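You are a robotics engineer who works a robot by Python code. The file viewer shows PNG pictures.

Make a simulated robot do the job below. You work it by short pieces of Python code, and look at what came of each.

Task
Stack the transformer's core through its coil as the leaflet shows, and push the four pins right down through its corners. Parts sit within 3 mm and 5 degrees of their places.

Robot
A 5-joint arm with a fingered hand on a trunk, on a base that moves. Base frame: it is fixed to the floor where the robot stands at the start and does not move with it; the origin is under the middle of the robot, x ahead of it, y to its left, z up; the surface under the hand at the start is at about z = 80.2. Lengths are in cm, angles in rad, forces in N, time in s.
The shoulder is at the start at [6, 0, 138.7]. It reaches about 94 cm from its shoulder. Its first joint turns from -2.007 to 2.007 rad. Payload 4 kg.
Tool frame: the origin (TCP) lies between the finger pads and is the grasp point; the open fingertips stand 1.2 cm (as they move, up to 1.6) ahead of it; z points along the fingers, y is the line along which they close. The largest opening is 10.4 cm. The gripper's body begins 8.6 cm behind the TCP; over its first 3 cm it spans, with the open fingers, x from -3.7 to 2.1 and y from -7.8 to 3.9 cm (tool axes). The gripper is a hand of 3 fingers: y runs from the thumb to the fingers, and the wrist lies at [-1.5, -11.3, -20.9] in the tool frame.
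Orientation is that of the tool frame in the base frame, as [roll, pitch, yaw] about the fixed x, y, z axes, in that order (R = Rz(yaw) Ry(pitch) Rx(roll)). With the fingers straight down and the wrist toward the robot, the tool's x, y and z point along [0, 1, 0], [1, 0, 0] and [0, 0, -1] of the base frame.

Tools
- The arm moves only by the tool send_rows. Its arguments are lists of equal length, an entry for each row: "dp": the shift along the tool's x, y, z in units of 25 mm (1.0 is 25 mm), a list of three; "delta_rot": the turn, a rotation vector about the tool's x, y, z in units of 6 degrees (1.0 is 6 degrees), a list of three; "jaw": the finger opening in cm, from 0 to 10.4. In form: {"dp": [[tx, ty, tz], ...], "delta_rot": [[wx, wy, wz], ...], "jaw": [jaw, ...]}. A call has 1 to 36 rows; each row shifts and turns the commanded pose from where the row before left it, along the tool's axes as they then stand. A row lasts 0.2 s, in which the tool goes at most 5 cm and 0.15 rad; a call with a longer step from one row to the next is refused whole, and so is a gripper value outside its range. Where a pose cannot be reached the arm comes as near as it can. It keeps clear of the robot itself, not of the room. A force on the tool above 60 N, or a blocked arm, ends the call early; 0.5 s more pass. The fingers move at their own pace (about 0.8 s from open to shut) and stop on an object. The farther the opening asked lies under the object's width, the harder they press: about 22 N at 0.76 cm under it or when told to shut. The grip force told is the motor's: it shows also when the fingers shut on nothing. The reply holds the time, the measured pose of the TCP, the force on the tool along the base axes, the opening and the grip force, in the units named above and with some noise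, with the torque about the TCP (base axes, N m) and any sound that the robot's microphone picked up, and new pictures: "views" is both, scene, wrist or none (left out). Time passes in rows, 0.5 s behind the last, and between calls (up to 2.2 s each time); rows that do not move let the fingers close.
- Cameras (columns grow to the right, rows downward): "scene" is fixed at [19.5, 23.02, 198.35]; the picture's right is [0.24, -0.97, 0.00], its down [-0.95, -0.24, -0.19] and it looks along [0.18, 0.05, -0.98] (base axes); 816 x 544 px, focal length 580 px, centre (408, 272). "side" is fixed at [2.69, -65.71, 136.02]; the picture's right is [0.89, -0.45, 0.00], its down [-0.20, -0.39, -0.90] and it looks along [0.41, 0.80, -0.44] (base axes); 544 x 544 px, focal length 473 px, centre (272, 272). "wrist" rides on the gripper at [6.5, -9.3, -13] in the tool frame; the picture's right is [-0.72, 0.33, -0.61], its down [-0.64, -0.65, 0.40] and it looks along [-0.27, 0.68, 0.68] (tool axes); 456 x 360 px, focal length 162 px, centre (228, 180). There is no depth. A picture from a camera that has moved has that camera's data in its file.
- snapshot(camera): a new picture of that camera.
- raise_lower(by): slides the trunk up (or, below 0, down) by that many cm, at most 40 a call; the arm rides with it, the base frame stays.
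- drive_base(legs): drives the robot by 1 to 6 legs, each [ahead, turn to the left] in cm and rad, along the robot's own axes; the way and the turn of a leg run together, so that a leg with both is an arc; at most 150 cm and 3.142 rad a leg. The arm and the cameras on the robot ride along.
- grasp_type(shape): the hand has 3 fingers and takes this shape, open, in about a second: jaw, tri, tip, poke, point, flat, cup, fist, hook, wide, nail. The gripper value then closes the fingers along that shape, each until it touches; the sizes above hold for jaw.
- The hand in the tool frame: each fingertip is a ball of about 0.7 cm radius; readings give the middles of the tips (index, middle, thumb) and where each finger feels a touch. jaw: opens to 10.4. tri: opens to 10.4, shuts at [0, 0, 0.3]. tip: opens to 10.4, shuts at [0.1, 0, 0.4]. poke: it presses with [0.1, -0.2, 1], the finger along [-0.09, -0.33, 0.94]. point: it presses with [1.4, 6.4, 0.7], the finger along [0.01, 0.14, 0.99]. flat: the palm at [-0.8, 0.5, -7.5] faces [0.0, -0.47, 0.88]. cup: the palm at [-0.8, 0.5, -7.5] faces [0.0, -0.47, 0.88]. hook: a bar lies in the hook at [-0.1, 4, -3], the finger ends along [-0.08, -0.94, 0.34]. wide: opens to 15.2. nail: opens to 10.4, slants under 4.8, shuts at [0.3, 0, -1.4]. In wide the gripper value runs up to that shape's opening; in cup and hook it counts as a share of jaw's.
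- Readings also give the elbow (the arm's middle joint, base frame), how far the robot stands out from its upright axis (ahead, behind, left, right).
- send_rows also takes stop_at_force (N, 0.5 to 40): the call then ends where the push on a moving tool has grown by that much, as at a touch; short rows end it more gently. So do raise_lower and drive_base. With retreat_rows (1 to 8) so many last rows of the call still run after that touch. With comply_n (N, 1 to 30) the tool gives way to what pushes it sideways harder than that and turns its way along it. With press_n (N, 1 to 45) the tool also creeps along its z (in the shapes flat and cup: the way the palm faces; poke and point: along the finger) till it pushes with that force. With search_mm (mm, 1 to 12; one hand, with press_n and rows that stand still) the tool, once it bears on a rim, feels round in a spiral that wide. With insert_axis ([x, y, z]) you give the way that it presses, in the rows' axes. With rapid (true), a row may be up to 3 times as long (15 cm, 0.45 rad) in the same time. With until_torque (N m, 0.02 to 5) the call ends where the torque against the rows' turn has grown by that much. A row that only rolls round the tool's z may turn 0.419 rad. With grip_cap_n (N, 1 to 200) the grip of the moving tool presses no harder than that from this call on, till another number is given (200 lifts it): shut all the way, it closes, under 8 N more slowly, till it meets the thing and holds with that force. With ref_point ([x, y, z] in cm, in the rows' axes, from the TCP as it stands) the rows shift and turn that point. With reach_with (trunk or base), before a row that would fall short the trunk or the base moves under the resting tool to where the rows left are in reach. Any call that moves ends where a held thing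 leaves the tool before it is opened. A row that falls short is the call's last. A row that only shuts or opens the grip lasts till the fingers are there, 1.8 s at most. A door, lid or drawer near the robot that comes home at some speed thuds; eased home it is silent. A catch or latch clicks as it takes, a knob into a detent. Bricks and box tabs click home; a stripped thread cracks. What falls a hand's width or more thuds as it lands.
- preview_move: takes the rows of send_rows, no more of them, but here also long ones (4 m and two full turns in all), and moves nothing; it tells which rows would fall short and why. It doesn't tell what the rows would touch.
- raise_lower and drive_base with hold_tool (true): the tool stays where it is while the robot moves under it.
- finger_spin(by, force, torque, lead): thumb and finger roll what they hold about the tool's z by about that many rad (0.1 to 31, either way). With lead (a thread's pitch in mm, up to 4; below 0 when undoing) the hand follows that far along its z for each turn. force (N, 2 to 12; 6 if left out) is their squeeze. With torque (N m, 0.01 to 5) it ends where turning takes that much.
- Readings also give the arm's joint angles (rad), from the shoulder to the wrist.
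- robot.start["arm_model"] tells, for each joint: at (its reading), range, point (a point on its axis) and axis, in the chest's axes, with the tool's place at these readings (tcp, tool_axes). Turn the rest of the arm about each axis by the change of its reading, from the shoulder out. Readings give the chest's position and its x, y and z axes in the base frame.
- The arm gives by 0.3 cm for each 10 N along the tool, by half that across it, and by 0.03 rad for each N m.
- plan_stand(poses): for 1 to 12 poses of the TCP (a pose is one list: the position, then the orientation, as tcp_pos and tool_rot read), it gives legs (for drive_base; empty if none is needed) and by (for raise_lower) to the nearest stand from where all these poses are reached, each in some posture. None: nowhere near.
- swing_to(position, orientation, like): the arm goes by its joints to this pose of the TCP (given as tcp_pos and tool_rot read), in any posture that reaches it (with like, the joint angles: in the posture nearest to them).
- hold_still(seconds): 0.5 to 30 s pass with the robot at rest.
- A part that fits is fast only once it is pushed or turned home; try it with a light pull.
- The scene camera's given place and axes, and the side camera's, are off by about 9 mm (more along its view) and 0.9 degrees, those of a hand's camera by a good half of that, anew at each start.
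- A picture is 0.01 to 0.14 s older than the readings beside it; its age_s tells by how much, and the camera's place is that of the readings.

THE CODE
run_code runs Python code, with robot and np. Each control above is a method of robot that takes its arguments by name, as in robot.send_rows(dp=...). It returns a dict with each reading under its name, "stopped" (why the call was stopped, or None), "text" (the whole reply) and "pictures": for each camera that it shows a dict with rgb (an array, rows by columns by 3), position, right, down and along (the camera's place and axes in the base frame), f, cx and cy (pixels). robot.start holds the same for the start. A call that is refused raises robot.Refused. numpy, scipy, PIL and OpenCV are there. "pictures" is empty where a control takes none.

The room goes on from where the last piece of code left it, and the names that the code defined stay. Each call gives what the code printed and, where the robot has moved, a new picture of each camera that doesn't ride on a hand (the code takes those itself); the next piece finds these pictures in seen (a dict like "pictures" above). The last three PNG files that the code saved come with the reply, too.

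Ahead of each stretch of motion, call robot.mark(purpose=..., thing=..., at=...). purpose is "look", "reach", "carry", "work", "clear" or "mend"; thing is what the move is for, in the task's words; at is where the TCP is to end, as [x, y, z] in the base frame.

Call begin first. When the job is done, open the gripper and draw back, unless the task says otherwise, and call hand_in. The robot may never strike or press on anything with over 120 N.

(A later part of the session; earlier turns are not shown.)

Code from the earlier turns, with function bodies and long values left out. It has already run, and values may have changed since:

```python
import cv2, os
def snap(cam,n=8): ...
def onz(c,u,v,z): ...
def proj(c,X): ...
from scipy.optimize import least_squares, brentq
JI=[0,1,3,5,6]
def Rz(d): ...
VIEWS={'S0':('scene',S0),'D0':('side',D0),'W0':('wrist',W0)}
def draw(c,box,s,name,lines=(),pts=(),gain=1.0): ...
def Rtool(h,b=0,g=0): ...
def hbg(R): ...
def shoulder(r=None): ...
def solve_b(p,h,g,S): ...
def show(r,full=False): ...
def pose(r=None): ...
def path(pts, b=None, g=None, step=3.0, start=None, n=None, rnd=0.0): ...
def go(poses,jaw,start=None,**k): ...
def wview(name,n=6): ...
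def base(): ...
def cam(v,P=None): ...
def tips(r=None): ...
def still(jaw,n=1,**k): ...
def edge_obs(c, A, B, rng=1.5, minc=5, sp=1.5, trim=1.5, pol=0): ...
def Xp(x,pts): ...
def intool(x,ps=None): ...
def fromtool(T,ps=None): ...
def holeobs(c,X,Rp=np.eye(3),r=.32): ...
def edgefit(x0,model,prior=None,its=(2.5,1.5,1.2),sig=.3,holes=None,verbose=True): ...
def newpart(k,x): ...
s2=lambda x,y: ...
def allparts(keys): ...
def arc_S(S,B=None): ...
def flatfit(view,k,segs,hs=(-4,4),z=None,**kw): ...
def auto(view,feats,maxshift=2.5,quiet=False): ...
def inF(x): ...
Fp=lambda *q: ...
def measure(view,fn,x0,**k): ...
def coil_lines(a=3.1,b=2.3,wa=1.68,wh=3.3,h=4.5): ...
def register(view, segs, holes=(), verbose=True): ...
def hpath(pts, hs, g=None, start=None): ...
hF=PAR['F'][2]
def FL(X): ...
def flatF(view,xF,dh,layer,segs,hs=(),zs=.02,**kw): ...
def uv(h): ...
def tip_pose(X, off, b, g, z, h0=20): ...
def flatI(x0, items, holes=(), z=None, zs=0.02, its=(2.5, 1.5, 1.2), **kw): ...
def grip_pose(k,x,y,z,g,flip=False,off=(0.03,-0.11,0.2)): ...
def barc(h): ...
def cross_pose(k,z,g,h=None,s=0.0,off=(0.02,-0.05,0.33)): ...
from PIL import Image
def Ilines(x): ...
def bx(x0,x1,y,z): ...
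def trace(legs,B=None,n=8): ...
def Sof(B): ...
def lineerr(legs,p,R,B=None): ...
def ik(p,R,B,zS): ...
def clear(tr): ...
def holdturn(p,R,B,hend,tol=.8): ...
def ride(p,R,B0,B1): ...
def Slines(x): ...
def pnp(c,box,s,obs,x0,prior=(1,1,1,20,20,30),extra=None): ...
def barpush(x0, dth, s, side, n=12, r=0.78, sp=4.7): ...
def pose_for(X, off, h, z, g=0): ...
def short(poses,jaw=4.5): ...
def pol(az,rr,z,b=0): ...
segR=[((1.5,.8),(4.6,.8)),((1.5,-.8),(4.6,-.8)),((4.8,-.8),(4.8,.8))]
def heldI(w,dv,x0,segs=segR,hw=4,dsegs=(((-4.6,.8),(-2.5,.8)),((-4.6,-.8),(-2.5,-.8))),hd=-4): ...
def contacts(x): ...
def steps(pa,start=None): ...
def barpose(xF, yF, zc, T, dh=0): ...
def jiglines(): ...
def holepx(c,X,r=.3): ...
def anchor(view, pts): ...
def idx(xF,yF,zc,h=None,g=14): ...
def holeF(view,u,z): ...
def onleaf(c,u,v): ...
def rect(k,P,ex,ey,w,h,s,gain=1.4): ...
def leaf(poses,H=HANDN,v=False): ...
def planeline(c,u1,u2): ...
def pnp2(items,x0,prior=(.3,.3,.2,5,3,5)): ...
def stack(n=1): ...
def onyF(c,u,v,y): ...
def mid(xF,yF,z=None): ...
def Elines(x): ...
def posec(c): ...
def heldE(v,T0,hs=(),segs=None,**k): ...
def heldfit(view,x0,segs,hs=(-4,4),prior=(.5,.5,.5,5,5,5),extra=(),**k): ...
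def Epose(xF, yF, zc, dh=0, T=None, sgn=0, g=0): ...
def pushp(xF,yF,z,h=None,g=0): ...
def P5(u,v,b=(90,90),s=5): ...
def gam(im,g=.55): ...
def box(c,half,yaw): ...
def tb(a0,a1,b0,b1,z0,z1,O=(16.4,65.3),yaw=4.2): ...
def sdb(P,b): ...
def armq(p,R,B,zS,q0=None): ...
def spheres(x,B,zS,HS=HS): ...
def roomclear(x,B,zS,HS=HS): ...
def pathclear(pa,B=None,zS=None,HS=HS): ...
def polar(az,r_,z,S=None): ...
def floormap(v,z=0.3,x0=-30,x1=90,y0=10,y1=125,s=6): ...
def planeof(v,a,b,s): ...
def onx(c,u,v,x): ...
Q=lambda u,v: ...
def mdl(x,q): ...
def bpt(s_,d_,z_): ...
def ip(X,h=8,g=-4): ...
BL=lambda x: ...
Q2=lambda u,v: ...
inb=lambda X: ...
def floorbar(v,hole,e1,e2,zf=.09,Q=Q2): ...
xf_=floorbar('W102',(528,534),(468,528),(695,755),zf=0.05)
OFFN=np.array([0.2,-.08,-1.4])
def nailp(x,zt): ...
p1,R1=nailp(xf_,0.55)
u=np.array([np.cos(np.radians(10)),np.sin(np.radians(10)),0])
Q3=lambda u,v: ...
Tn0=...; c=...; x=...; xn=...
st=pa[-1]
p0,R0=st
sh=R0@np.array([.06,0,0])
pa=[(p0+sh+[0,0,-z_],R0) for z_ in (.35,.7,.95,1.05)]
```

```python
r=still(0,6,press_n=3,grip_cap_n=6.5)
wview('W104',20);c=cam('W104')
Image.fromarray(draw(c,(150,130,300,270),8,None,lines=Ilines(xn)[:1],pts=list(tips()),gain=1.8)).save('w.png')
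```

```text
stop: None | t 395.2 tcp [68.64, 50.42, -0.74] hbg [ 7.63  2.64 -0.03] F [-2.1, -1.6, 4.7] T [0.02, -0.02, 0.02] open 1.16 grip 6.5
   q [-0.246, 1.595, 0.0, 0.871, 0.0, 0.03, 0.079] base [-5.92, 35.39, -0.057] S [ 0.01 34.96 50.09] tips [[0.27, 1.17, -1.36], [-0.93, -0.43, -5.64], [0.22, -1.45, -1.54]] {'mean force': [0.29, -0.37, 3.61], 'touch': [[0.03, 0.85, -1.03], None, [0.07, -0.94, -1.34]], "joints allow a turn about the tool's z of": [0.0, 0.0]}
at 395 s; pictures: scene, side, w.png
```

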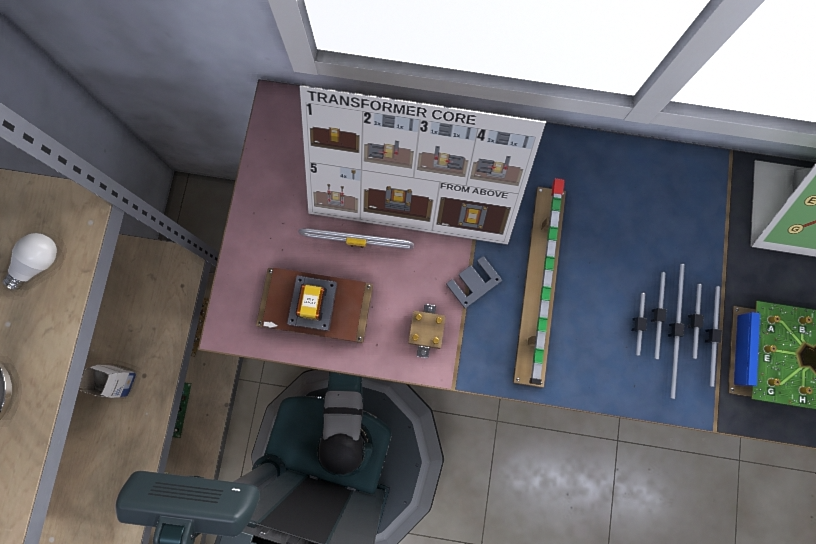

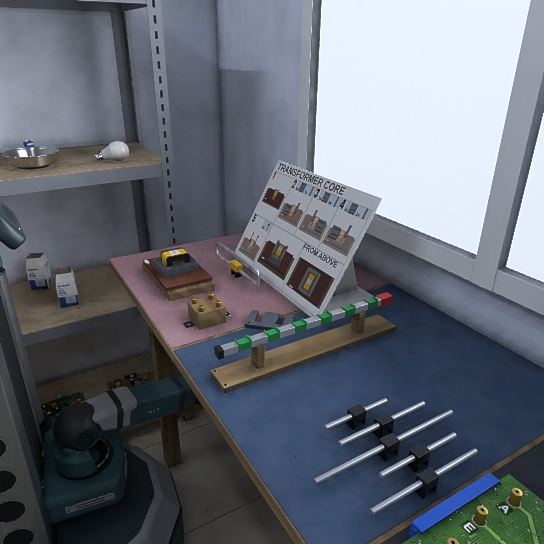

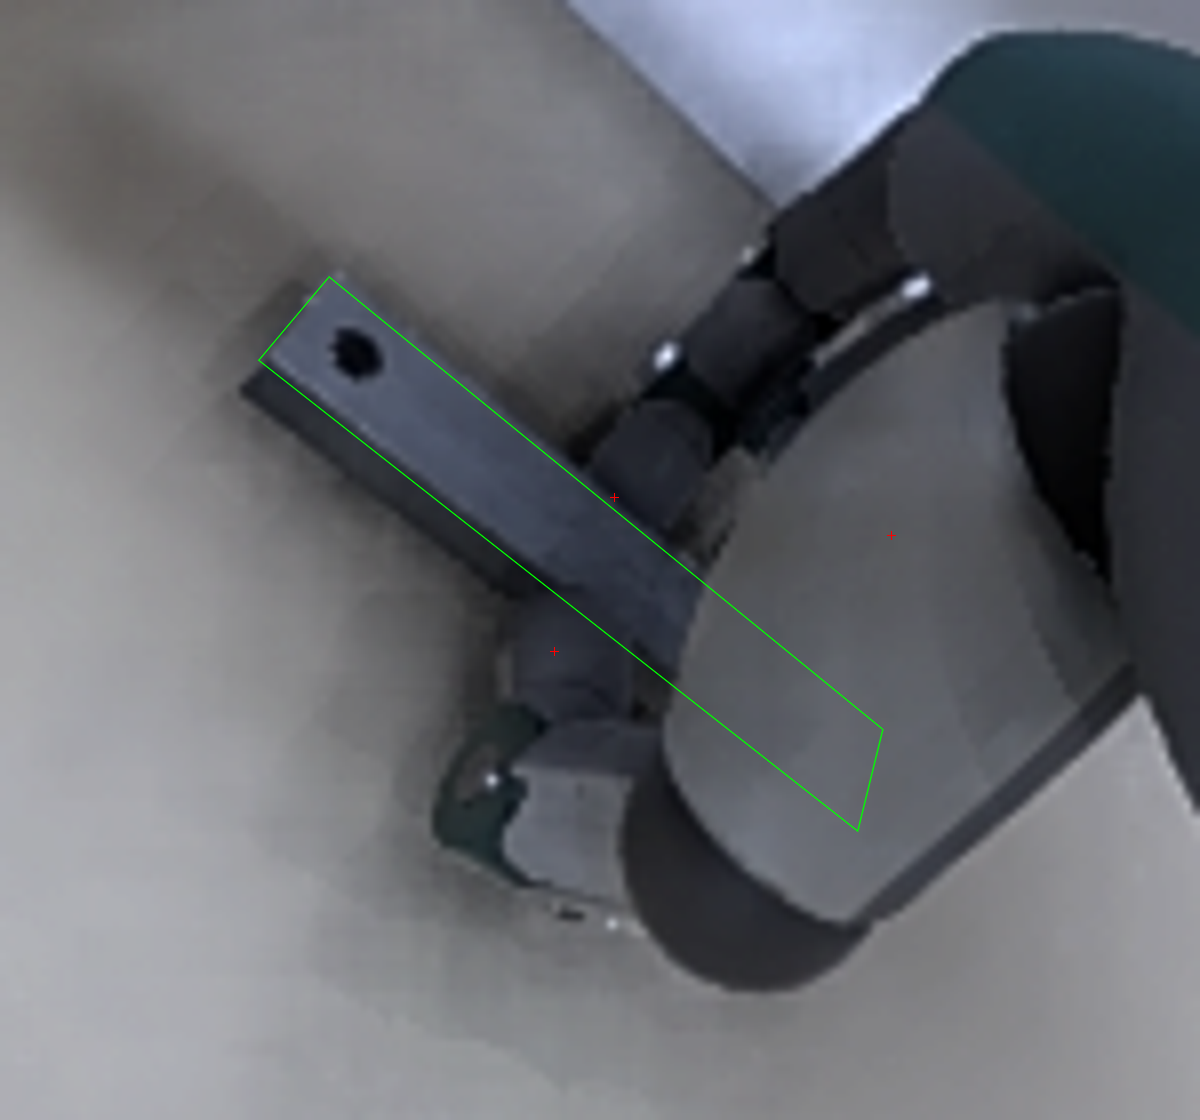

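```python
p0,R0=pose()
robot.mark(purpose='mend',thing='fallen I bar of the core',at=polar(2,59,4).round(1).tolist())
pa=path([p0+[0,0,2.6],p0+[-3,-4,4.2],polar(2,59,4)],b=1.5,g=0,n=16,rnd=1.5)
print(steps(pa),[q[0].round(1).tolist() for q in pa[:6]],pathclear(pa))
r=go(pa,0)
wview('W105',20);c=cam('W105')
Image.fromarray(draw(c,(150,130,300,270),8,None,pts=list(tips()),gain=1.5)).save('w.png')
xq=np.array(r['joint angles'])[JI];lg=[[-5,0],[0,-1.42]];tr=trace(lg,n=10)
print(tr[-1],clear(tr),min([roomclear(xq,B_,shoulder()[2]) for B_ in tr]),min([roomclear(xq,tr[-1],z_) for z_ in range(50,145,4)]))
```

```text
(16, np.float64(1.6), np.float64(0.016)) [[68.6, 50.4, -0.2], [68.6, 50.4, 0.6], [68.6, 50.3, 1.6], [68.0, 49.6, 2.2], [67.2, 48.6, 2.6], [66.4, 47.4, 3.1]] ((np.float64(2.4), 'wall', 17, np.float64(0.0)), array([-0.06,  1.24,  1.59, -0.34,  0.04]))
stop: None | t 398.9 tcp [58.98, 37.05, 4.0] hbg [-1.69  1.43  0.55] F [-0.1, 0.3, -0.5] T [-0.03, 0.0, 0.01] open 1.11 grip 5.8
   q [-0.056, 1.239, 0.0, 1.59, 0.0, -0.323, 0.045] base [-5.91, 35.39, -0.057] S [ 0.03 34.96 50.09] tips [[0.32, 1.21, -1.29], [-0.87, -0.31, -5.97], [0.22, -1.45, -1.54]] {'touch': [[0.23, 0.72, -1.21], None, [-0.01, -0.89, -1.27]], "joints allow a turn about the tool's z of": [0.0, 0.0]}
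   err pos [ 0.    0.03 -0.  ] rot(deg) [-0.05  0.55 -0.09] con -0.0025
[-10.94  35.52 -84.22] [5.97 6.67] (np.float64(6.4), 'apron', 5) (np.float64(14.4), 'top', 24)
at 399 s; pictures: scene, side, w.png
```

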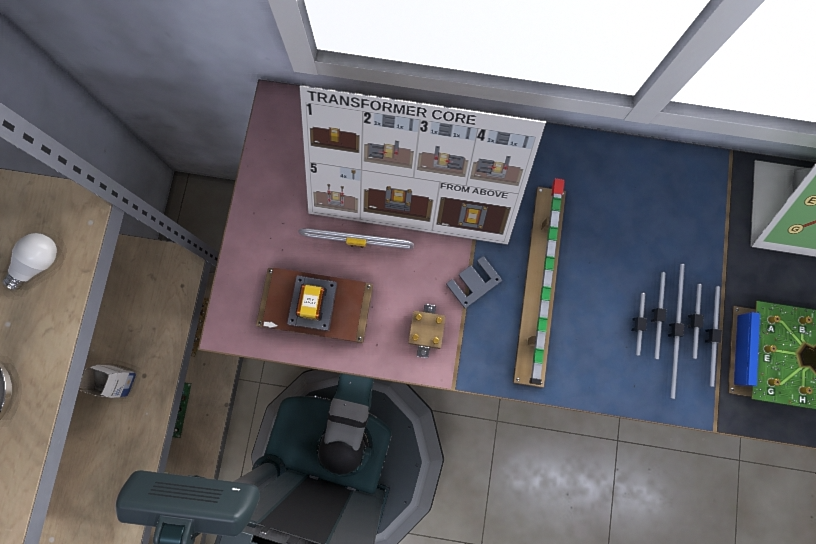

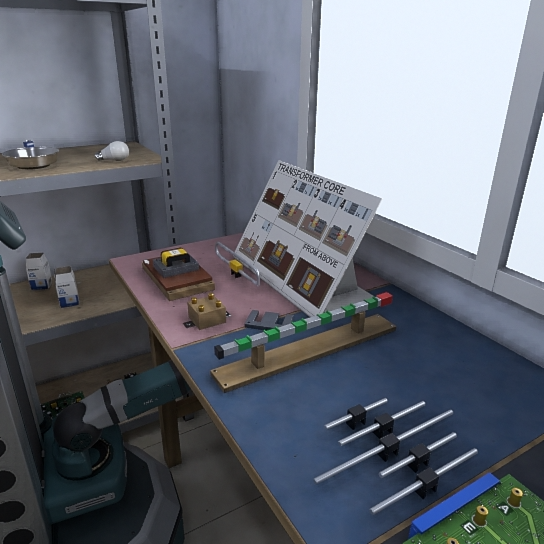

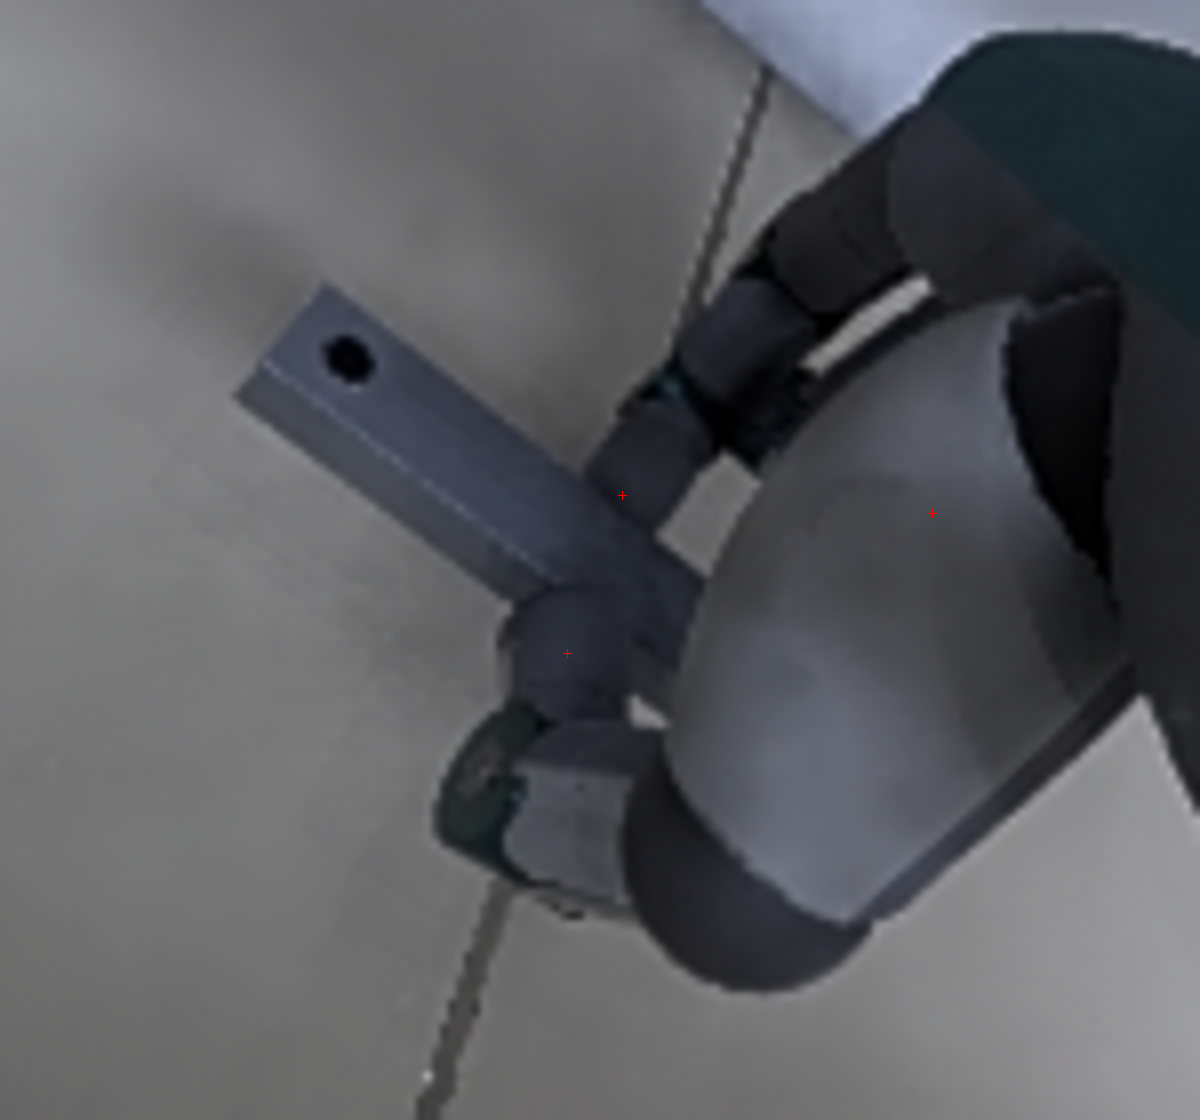

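```python
robot.mark(purpose='mend',thing='fallen I bar of the core',at=ride(*pose(),base(),tr[-1])[0].round(1).tolist())
r=show(robot.drive_base(legs=[[-5,0],[0,-1.42]]))
wview('W106',20)
ims=[draw(cam(k),(170,150,250,230),7,None,gain=g_) for k,g_ in (('W105',1.5),('W106',1.2))]
Image.fromarray(np.hstack(ims)).save('w.png')
xq=np.array(r['joint angles'])[JI];print(base(),min([roomclear(xq,base(),z_) for z_ in range(50,145,4)]))
```

```text
stop: None | t 403.2 tcp [0.18, -28.54, 3.73] hbg [-83.46   1.6    0.21] F [-0.1, 0.9, -0.3] T [0.02, -0.01, 0.02] open 1.05 grip 6.7
   q [-0.058, 1.241, 0.0, 1.592, 0.0, -0.333, 0.045] base [-10.78, 35.58, -1.477] S [-10.53  29.67  50.01] tips [[0.32, 1.21, -1.29], [-0.87, -0.31, -5.97], [0.22, -1.45, -1.54]] {'touch': [[0.05, 0.7, -1.14], None, [0.1, -0.92, -1.43]]}
[-11.09  35.63 -84.56] (np.float64(14.8), 'top', 24)
at 403 s; pictures: scene, side, w.png
```

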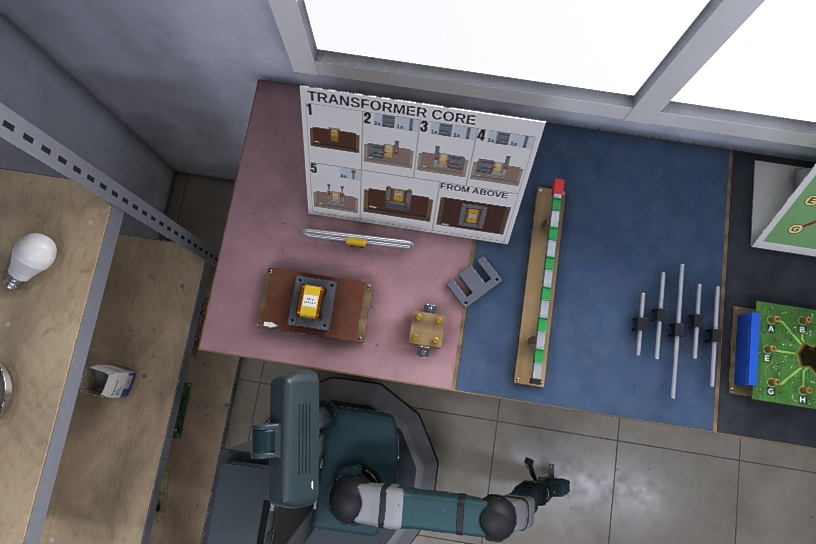

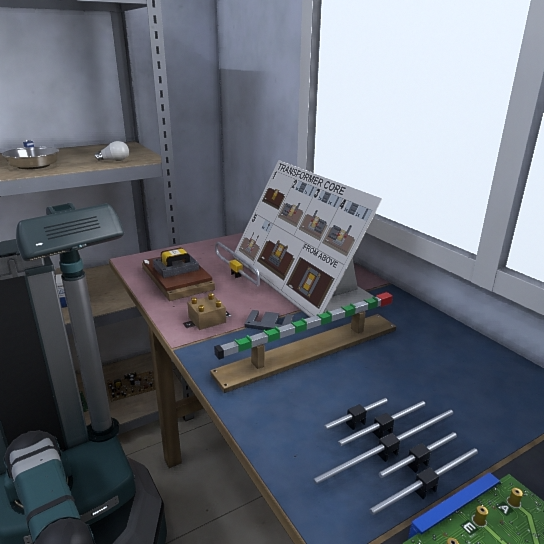

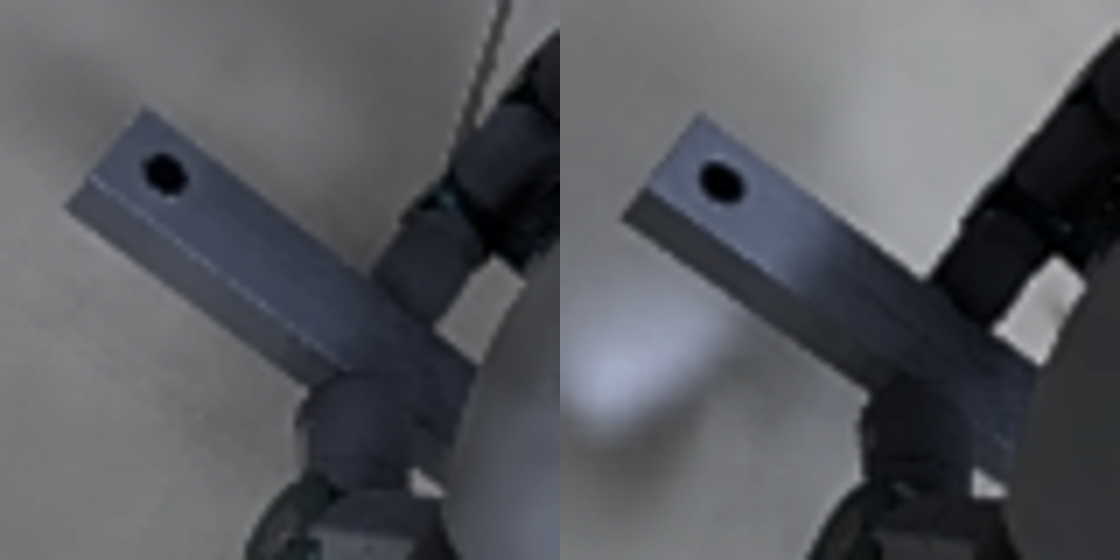

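```python
robot.mark(purpose='mend',thing='fallen I bar of the core',at=[0.2,-28.5,95.7])
for i,dz_ in enumerate((40,40,12)):
    r=show(robot.raise_lower(by=dz_))
    wview('W107%s'%'abc'[i],4)
    if r['stopped']: break
ims=[draw(cam(k),(170,150,250,230),4,None,gain=1.2) for k in ('W106','W107a','W107b','W107c') if k in VIEWS]
Image.fromarray(np.hstack(ims)).save('w.png')
```

```text
stop: None | t 408.6 tcp [0.2, -28.48, 43.8] hbg [-83.46   1.43   0.21] F [0.3, -0.2, -1.3] T [0.0, -0.03, -0.01] open 1.05 grip 6.8
   q [-0.056, 1.241, 0.0, 1.592, 0.0, -0.333, 0.045] base [-10.78, 35.58, -1.475] S [-10.48  29.61  89.98] tips [[0.32, 1.21, -1.29], [-0.87, -0.31, -5.97], [0.22, -1.45, -1.54]] {'touch': [[0.13, 0.72, -1.13], None, [0.11, -0.94, -1.36]]}
stop: None | t 413.9 tcp [0.11, -28.49, 83.81] hbg [-83.46   1.43   0.21] F [0.3, 0.2, -1.6] T [0.01, 0.01, -0.03] open 1.05 grip 6.2
   q [-0.056, 1.241, 0.0, 1.592, 0.0, -0.333, 0.045] base [-10.78, 35.58, -1.475] S [-10.48  29.67 129.94] tips [[0.32, 1.21, -1.29], [-0.87, -0.31, -5.97], [0.22, -1.45, -1.54]] {'touch': [[0.05, 0.68, -1.08], None, [0.09, -0.9, -1.41]]}
stop: None | t 415.9 tcp [0.03, -28.56, 95.8] hbg [-83.46   1.43   0.21] F [0.5, 0.3, -1.4] T [-0.01, 0.0, -0.02] open 1.06 grip 6.5
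   q [-0.056, 1.237, 0.0, 1.595, 0.0, -0.332, 0.044] base [-10.78, 35.58, -1.475] S [-10.32  29.55 141.66] tips [[0.32, 1.21, -1.29], [-0.87, -0.31, -5.97], [0.22, -1.45, -1.54]] {'touch': [[0.01, 0.65, -1.12], None, [0.04, -0.93, -1.32]]}
at 416 s; pictures: scene, side, w.png
```

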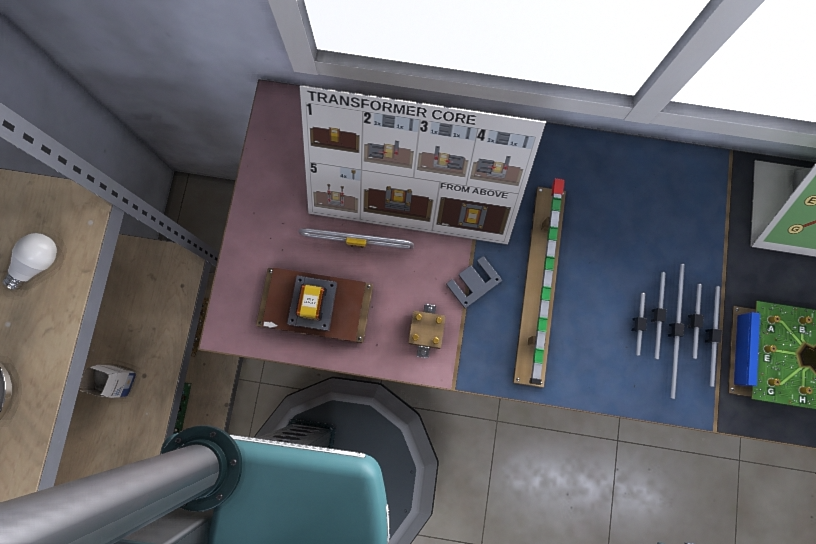

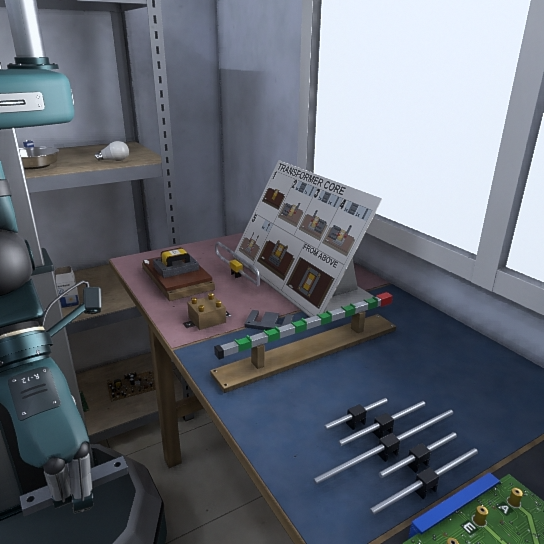

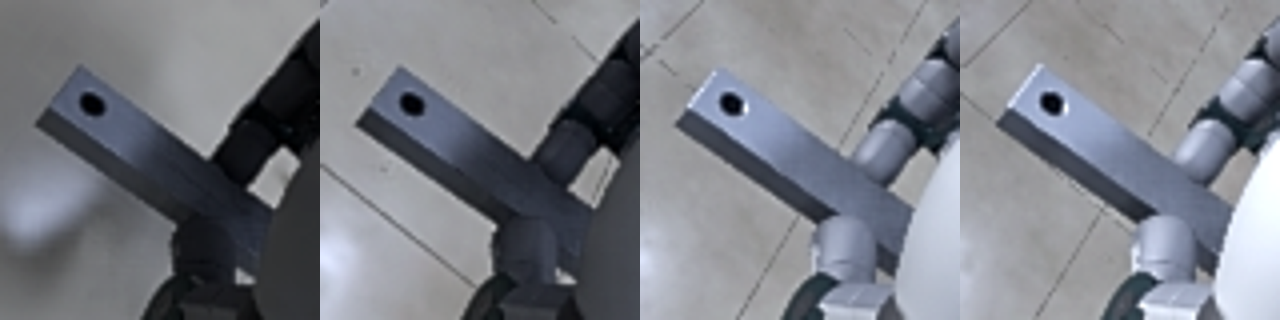

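```python
wview('W107',10);VIEWS['D107']=('side',snap('side',10))
ps=posec(VIEWS['W107'][1]);x0=fromtool((np.array([.25,-.15,-1.55]),Tn0[1]),ps)
x=heldI('W107',None,x0);TI3=intool(x,ps);print(TI3,x)
a=draw(cam('W107'),(170,150,260,240),7,None,lines=Ilines(x));b=draw(cam('D107'),(0,410,150,540),4.85,None,lines=Ilines(x)[:1])
Image.fromarray(np.hstack([a,b[:630]])).save('w.png')
B0=base();leg=arc_S((24.8,-1.5));tr=trace([leg],n=12);print(leg,tr[-1])
print('mast',min([(20.7-.073*(P_[1]-13)-P_[0]) for B_ in tr for P_ in [B_[:2]+Rz(B_[2])[:2,:2]@[-6.5,13]]]).round(1))
ph=np.array([24.6,39.6,88])
pa=path([polar(-60,56,95.5),polar(-40,51,94.5),polar(-20,45.5,92),polar(0,40.5,89.5),ph],b=1.5,g=0,n=32,rnd=8)
print(steps(pa),short(pa,0),pathclear(pa)[0],[FL(ride(*pa[-1],B0,B_)[0])[0].round(1) for B_ in tr[::3]])
```

```text
fit [0.279, -28.241, 97.558, 7.933, 4.069, 2.422] +- [0.02 0.22 0.28 1.38 1.84 2.05]
 seg res [-0.0, 0.08, -0.04] [array([-0.15,  0.01])]
(array([ 0.29, -0.13, -1.69]), array([[ 1.  , -0.02,  0.07],
       [-0.02, -1.  ,  0.07],
       [ 0.07, -0.07, -1.  ]])) [  0.28 -28.24  97.56   7.93   4.07   2.42]
[49.32  1.21] [ 19.02   0.07 -15.2 ]
mast 4.4
(32, np.float64(3.48), np.float64(0.069)) None (np.float64(6.6), 'top', 15, np.float64(0.0)) [array([-6. , -4.6,  4.8]), array([-6. , -6.1,  4.8]), array([-5.5, -7.6,  4.8]), array([-4.5, -8.8,  4.8]), array([-3.3, -9.7,  4.8])]
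at 416 s; pictures: scene, side, w.png
```

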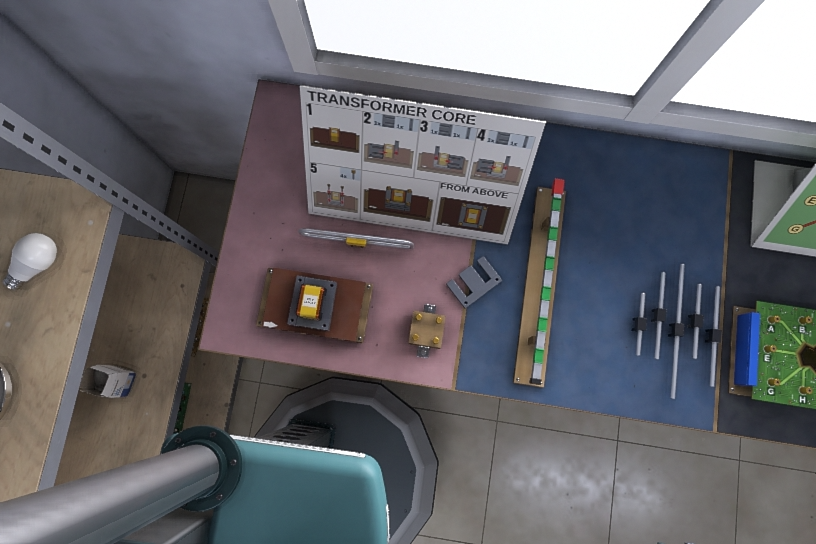

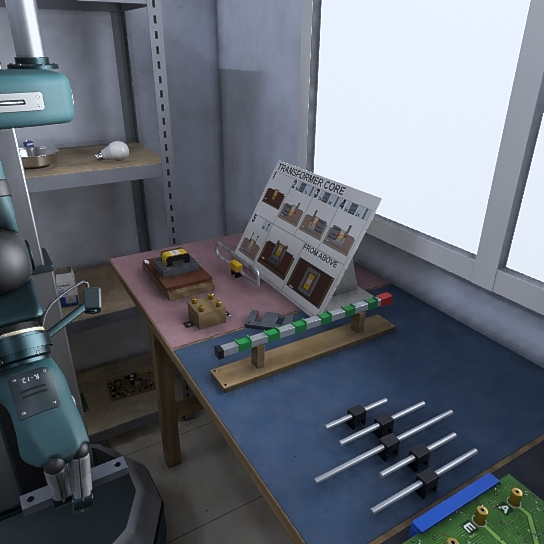

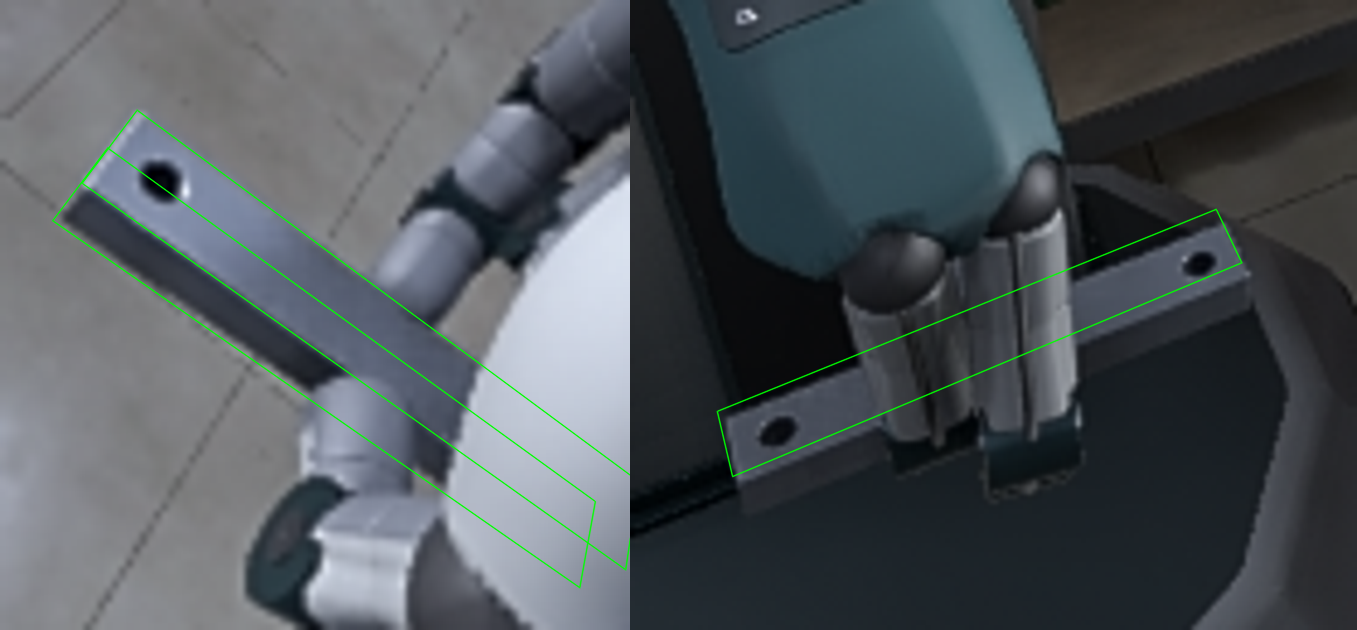

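```python
cw=cam('W107');cs=cam('D107');ps=posec(VIEWS['W107'][1])
hA=holeobs(cs,onz(cs,148/4.85,410+430/4.85,97.5));hB=holeobs(cs,onz(cs,568/4.85,410+263/4.85,97.5));hW=holeobs(cw,Xp(x,(4,0,0))[0]);print(hA,hB,hW)
eo=[edge_obs(cw,*Xp(x,[a+(0,),b+(0,)]),1.3) for a,b in segR[:2]]
def fres(y):
    o=[(proj(cs,Xp(y[:6],(-4,0,0)))[0]+y[6:8]-hA)/.3,(proj(cs,Xp(y[:6],(4,0,0)))[0]+y[6:8]-hB)/.3,(proj(cw,Xp(y[:6],(4,0,0)))[0]-hW)/.15,y[6:8]/3,[y[4]/2]]
    for (a,b),e_ in zip(segR[:2],eo):
        A_,B_=Xp(y[:6],[a+(0,),b+(0,)]);o.append(((proj(cw,A_+e_[0][:,None]*(B_-A_))-e_[1])@e_[2])/.3/np.sqrt(len(e_[0])/5))
    t_=intool(y[:6],ps);cc=t_[0]+t_[1]@[0,0,-.5];o.append([(cc[1]+.11)/.05,(cc[2]+1.2)/.12])
    return np.concatenate(o)
s=least_squares(fres,np.r_[x,0,0]);print(s.x,np.sqrt(np.diag(np.linalg.inv(s.jac.T@s.jac))));TI3=intool(s.x[:6],ps);print(TI3)
robot.mark(purpose='carry',thing='I bar of the core',at=ph.tolist())
r=go(pa,0)
wview('W108',6)
ims=[draw(cam(k),(170,150,250,230),6,None,gain=1.2) for k in ('W107','W108')]
Image.fromarray(np.hstack(ims)).save('w.png')
```

```text
[ 30.64 499.15] [117.57 464.56] [193.05 175.89]
[  0.26 -28.29  97.5    7.44   2.86   3.11   1.67   1.28] [0.01 0.04 0.06 0.4  0.91 0.41 0.29 0.77]
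(array([ 0.27, -0.08, -1.63]), array([[ 1.  , -0.01,  0.08],
       [-0.01, -1.  ,  0.04],
       [ 0.08, -0.05, -1.  ]]))
stop: None | t 422.9 tcp [24.65, 39.71, 88.26] hbg [11.41  1.49  0.03] F [-0.3, 0.4, -1.5] T [0.0, 0.0, -0.04] open 1.06 grip 6.5
   q [-1.709, 1.41, 0.0, 2.094, 0.0, -1.009, 0.044] base [-10.78, 35.58, -1.475] S [-10.3   29.57 141.67] tips [[0.32, 1.15, -1.36], [-0.87, -0.31, -5.97], [0.22, -1.45, -1.54]] {'touch': [[0.12, 0.71, -1.09], None, [0.05, -0.93, -1.33]], "joints allow a turn about the tool's z of": [0.0, 0.0]}
   err pos [0.05 0.11 0.26] rot(deg) [-0.02  0.03 -0.04] con -0.0028
at 423 s; pictures: scene, side, w.png
```

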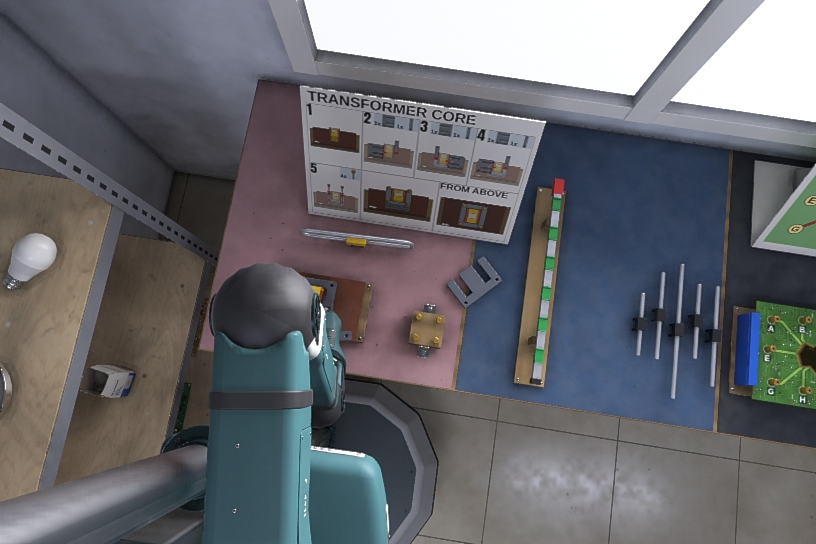

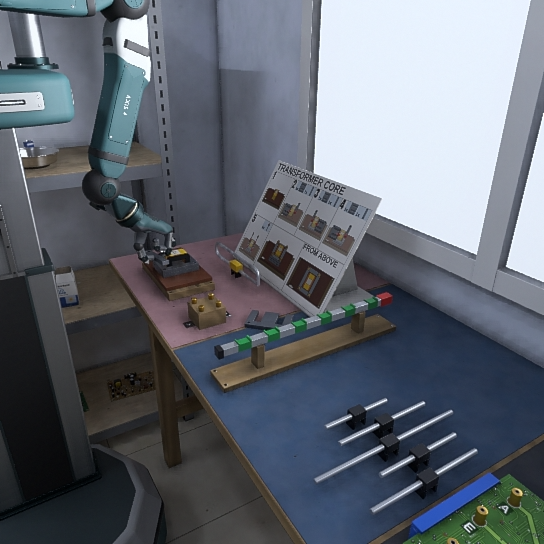

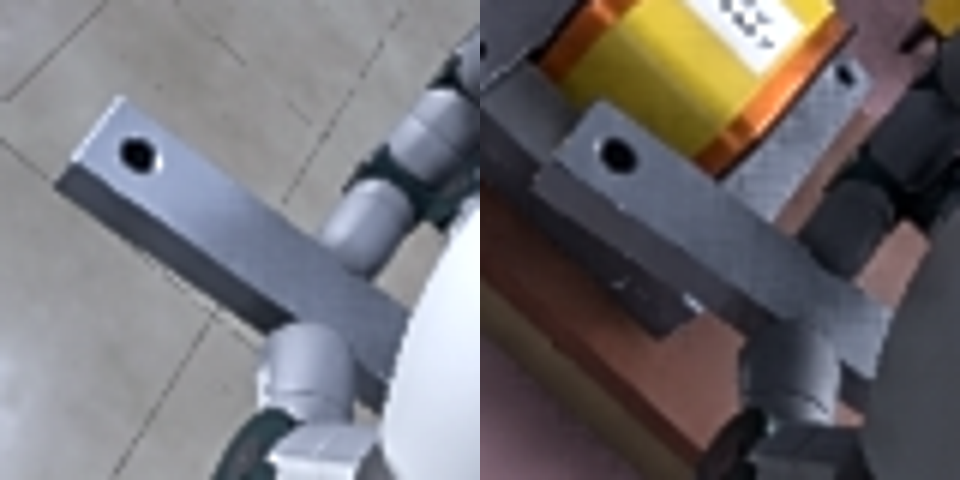

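```python
leg=arc_S((25.0,-1.5));B0=base();tr=trace([leg],n=12);q,_=ride(*pose(),B0,tr[-1]);print(leg,tr[-1],FL(q))
robot.mark(purpose='carry',thing='I bar of the core',at=q.round(1).tolist())
r=show(robot.drive_base(legs=[[float(leg[0]),float(leg[1])]]))
wview('W109',8);VIEWS['D109']=('side',snap('side',10))
x=fromtool(TI3,posec(VIEWS['W109'][1]));print(inF(x))
draw(cam('W109'),(120,70,300,250),6,'w.png',lines=Ilines(x)[:1]+stack(2)+jiglines()[:1],gain=1.2)
```

```text
[49.5   1.21] [ 19.21   0.04 -14.94] [[-3.3  -9.61  5.06]]
stop: None | t 426.7 tcp [27.42, 34.94, 88.2] hbg [80.97  1.6  -0.03] F [1.1, 0.6, 0.2] T [-0.03, 0.03, 0.02] open 1.06 grip 6.5
   q [-1.71, 1.41, 0.0, 2.094, 0.0, -1.009, 0.045] base [18.76, -0.1, -0.263] S [ 24.7   -1.43 141.75] tips [[0.32, 1.15, -1.36], [-0.87, -0.31, -5.97], [0.25, -1.42, -1.48]] {'touch': [[0.14, 0.72, -1.09], None, [0.15, -0.89, -1.3]], 'cut short': 'leg 1'}
[ -3.76  -9.53   6.64 -12.29   2.62   3.14]
at 427 s; pictures: scene, side, w.png
```

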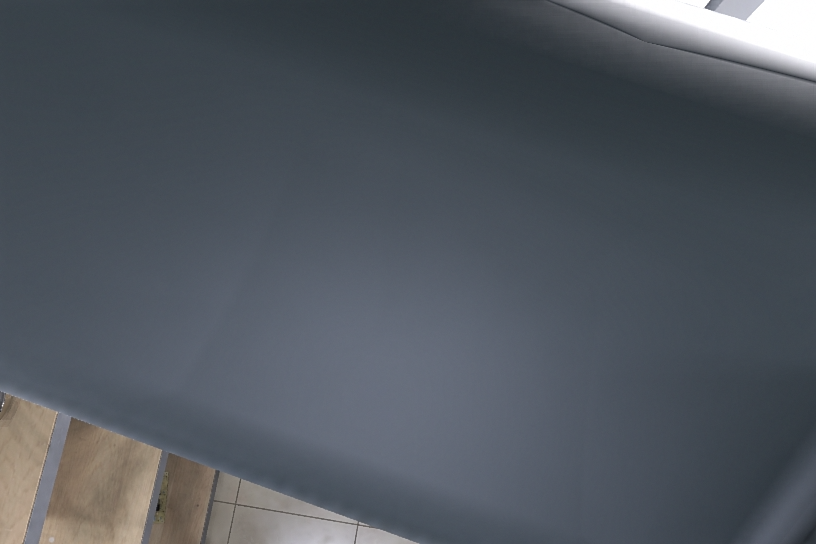

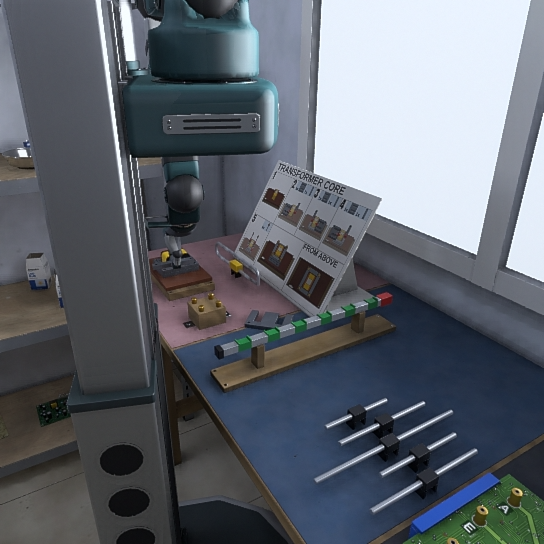

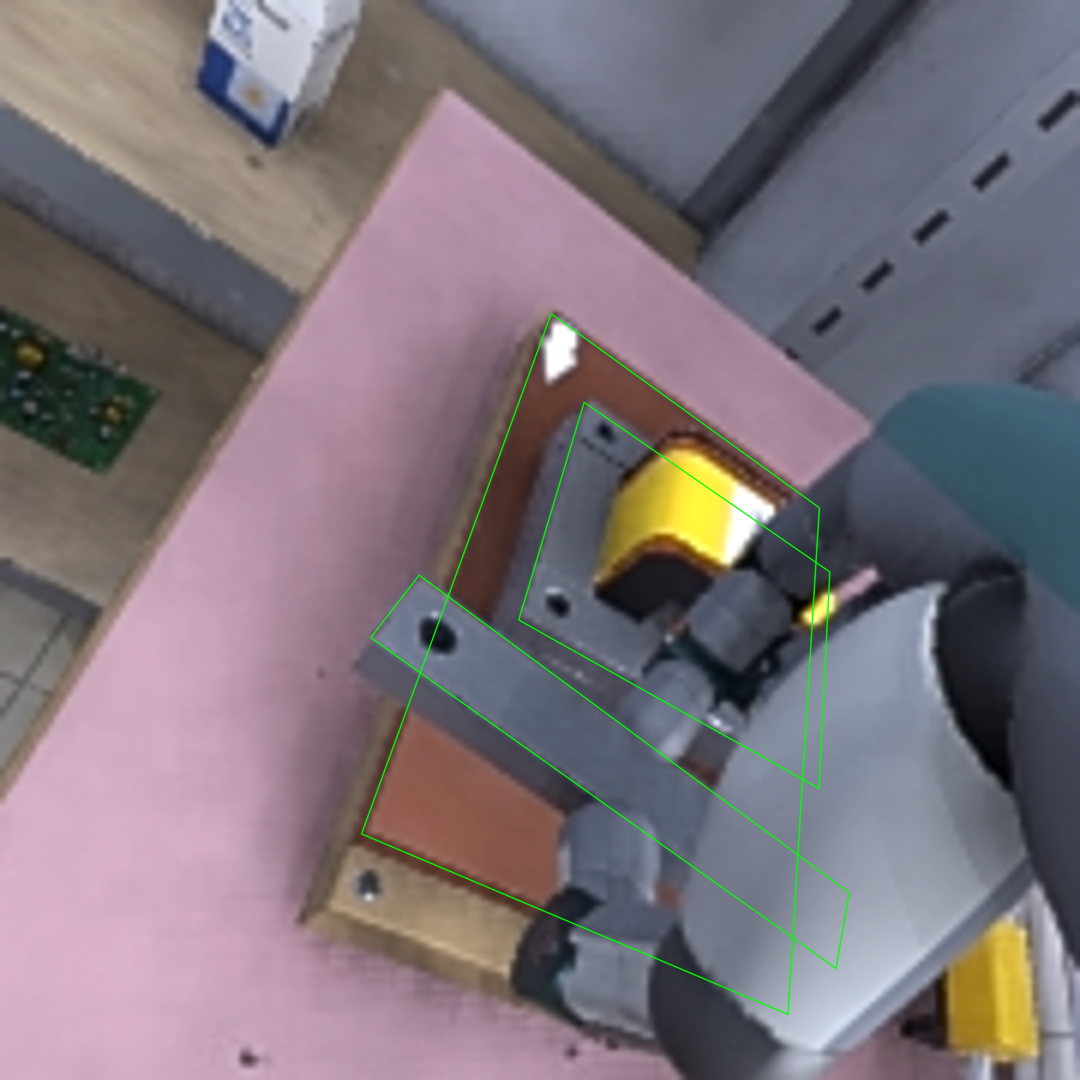

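```python
def toolrect(v,ps,xt,y0=-7,y1=8,z0=-10,z1=2,s=50,gain=1.5):
    c=cam(v);p,R=ps;ys=np.arange(y0,y1,1/s);zs=np.arange(z0,z1,1/s);Y,Z_=np.meshgrid(ys,zs)
    uv=proj(c,p+np.c_[np.full(Y.size,xt),Y.ravel(),Z_.ravel()]@R.T)
    im=cv2.remap(c['rgb'],(uv[:,0]-.5).reshape(Y.shape).astype(np.float32),(uv[:,1]-.5).reshape(Y.shape).astype(np.float32),cv2.INTER_CUBIC);im=np.clip(im*gain,0,255).astype(np.uint8)
    for y_ in range(y0,y1):
        for z_ in range(z0,z1):
            u=(int((y_-y0)*s),int((z_-z0)*s));cv2.circle(im,u,1,(255,0,0),-1)
            if y_%2==0 and z_%2==0: cv2.putText(im,f'{y_},{z_}',(u[0]+2,u[1]-2),0,.35,(255,60,60))
    return im
VIEWS['D108']=('side',seen['side']) if False else VIEWS['D109']
a=toolrect('D85',VIEWS['W85'][1]['pose'],-1.5);b=toolrect('D86',VIEWS['W86'][1]['pose'],-1.5)
Image.fromarray(np.hstack([a,b])).save('d.png')
for k in VIEWS:
    if k[0]=='D' and 'W'+k[1:] in VIEWS: p,R=VIEWS['W'+k[1:]][1]['pose'];print(k,p,hbg(R).round())
```

```text
Traceback (most recent call last):
  File "code207", line 14, in <module>
    if k[0]=='D' and 'W'+k[1:] in VIEWS: p,R=VIEWS['W'+k[1:]][1]['pose'];print(k,p,hbg(R).round())
                                             ~~~~~~~~~~~~~~~~~~~^^^^^^^^
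KeyError: 'pose'
at 427 s; pictures: d.png
```

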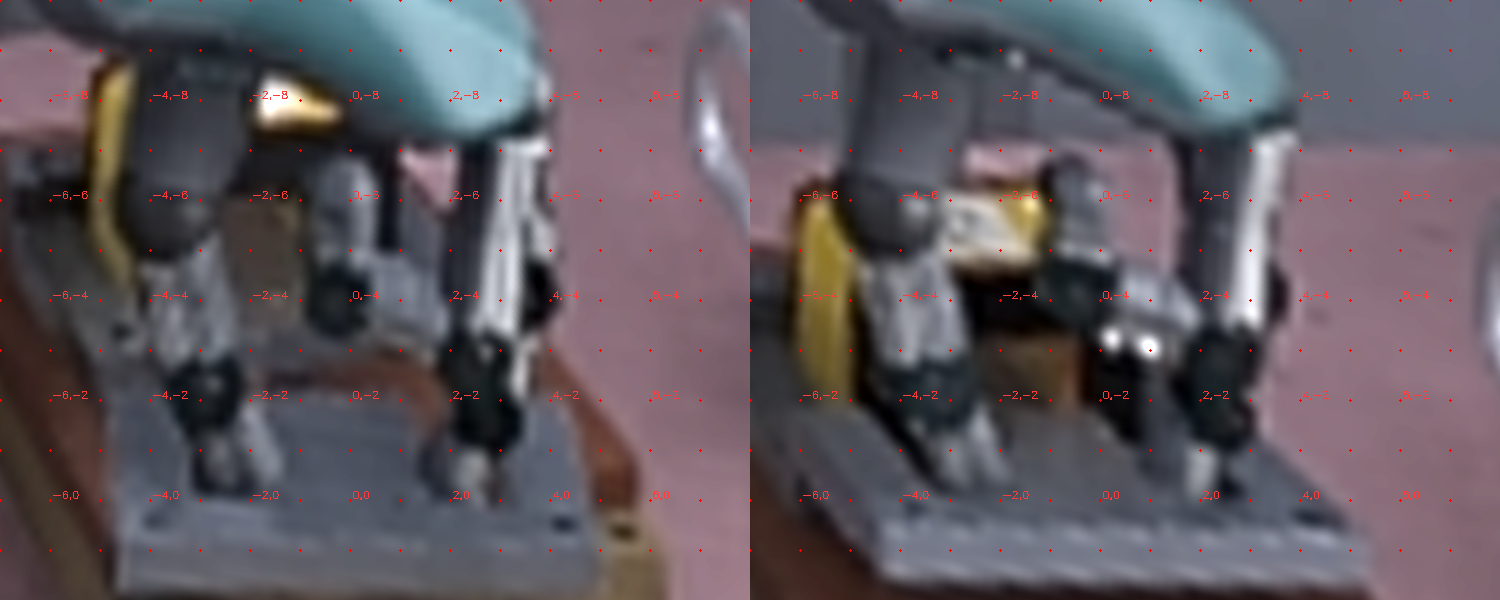

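```python
def barposeF(xF,yF,zc,T,dh=0,g=0):
    X=Fp(xF,yF,zc);S=shoulder();h=hF-90+dh;p=X.copy()
    for i in range(6):
        R=Rtool(h,solve_b(p,h,g,S),g);M=R@T[1];yaw=np.degrees(np.arctan2(M[1,0],M[0,0]))
        h-=(yaw-hF-dh+90)%180-90;p=X-R@T[0]
    return p,R
B=base();zS=shoulder()[2]
for xF,dh in ((-4.4,0),(-4.4,2),(-4.4,4),(-10,0),(-5.5,0),(4.4,0)):
    p,R=barposeF(xF,-3.3,3,TI3,dh)
    for r7 in (3,-3):
        x_,e=armq(p,R,B,zS,[-1.7,1.5,1.3,.9,r7])
        if abs(x_[4])<3.15: print(xF,dh,p,hbg(R),x_,round(e,3),inF(fromtool(TI3,(p,R))))
```

```text
-4.4 0 [25.81 40.89 84.58] [-86.67  -2.36  -0.  ] [-1.83  1.66  0.98  1.14  3.07] 0.0 [-4.4  -3.3   3.   -0.03  2.68  6.99]
-4.4 2 [25.77 40.88 84.59] [-84.68  -4.01  -0.  ] [-1.83  1.66  0.99  1.14  3.03] 0.0 [-4.4  -3.3   3.    1.97  2.71  8.64]
-4.4 4 [25.73 40.86 84.61] [-82.68  -5.68  -0.  ] [-1.83  1.66  0.99  1.15  2.98] 0.0 [-4.4  -3.3   3.    3.97  2.73 10.31]
-10 0 [20.41 40.49 84.56] [-86.67   3.85  -0.  ] [-1.98  1.67  0.97  1.15 -3.03] 0.0 [-10.    -3.3    3.    -0.03   2.59   0.79]
-5.5 0 [24.75 40.81 84.58] [-86.67  -1.14  -0.  ] [-1.86  1.66  0.99  1.14  3.11] 0.0 [-5.5  -3.3   3.   -0.03  2.66  5.77]
4.4 0 [34.32 41.52 84.66] [-86.71 -12.16  -0.  ] [-1.62  1.72  0.83  1.26  2.8 ] 0.001 [ 4.4  -3.3   3.   -0.03  2.83 16.8 ]
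at 427 s; pictures: none, as the robot has not moved
```

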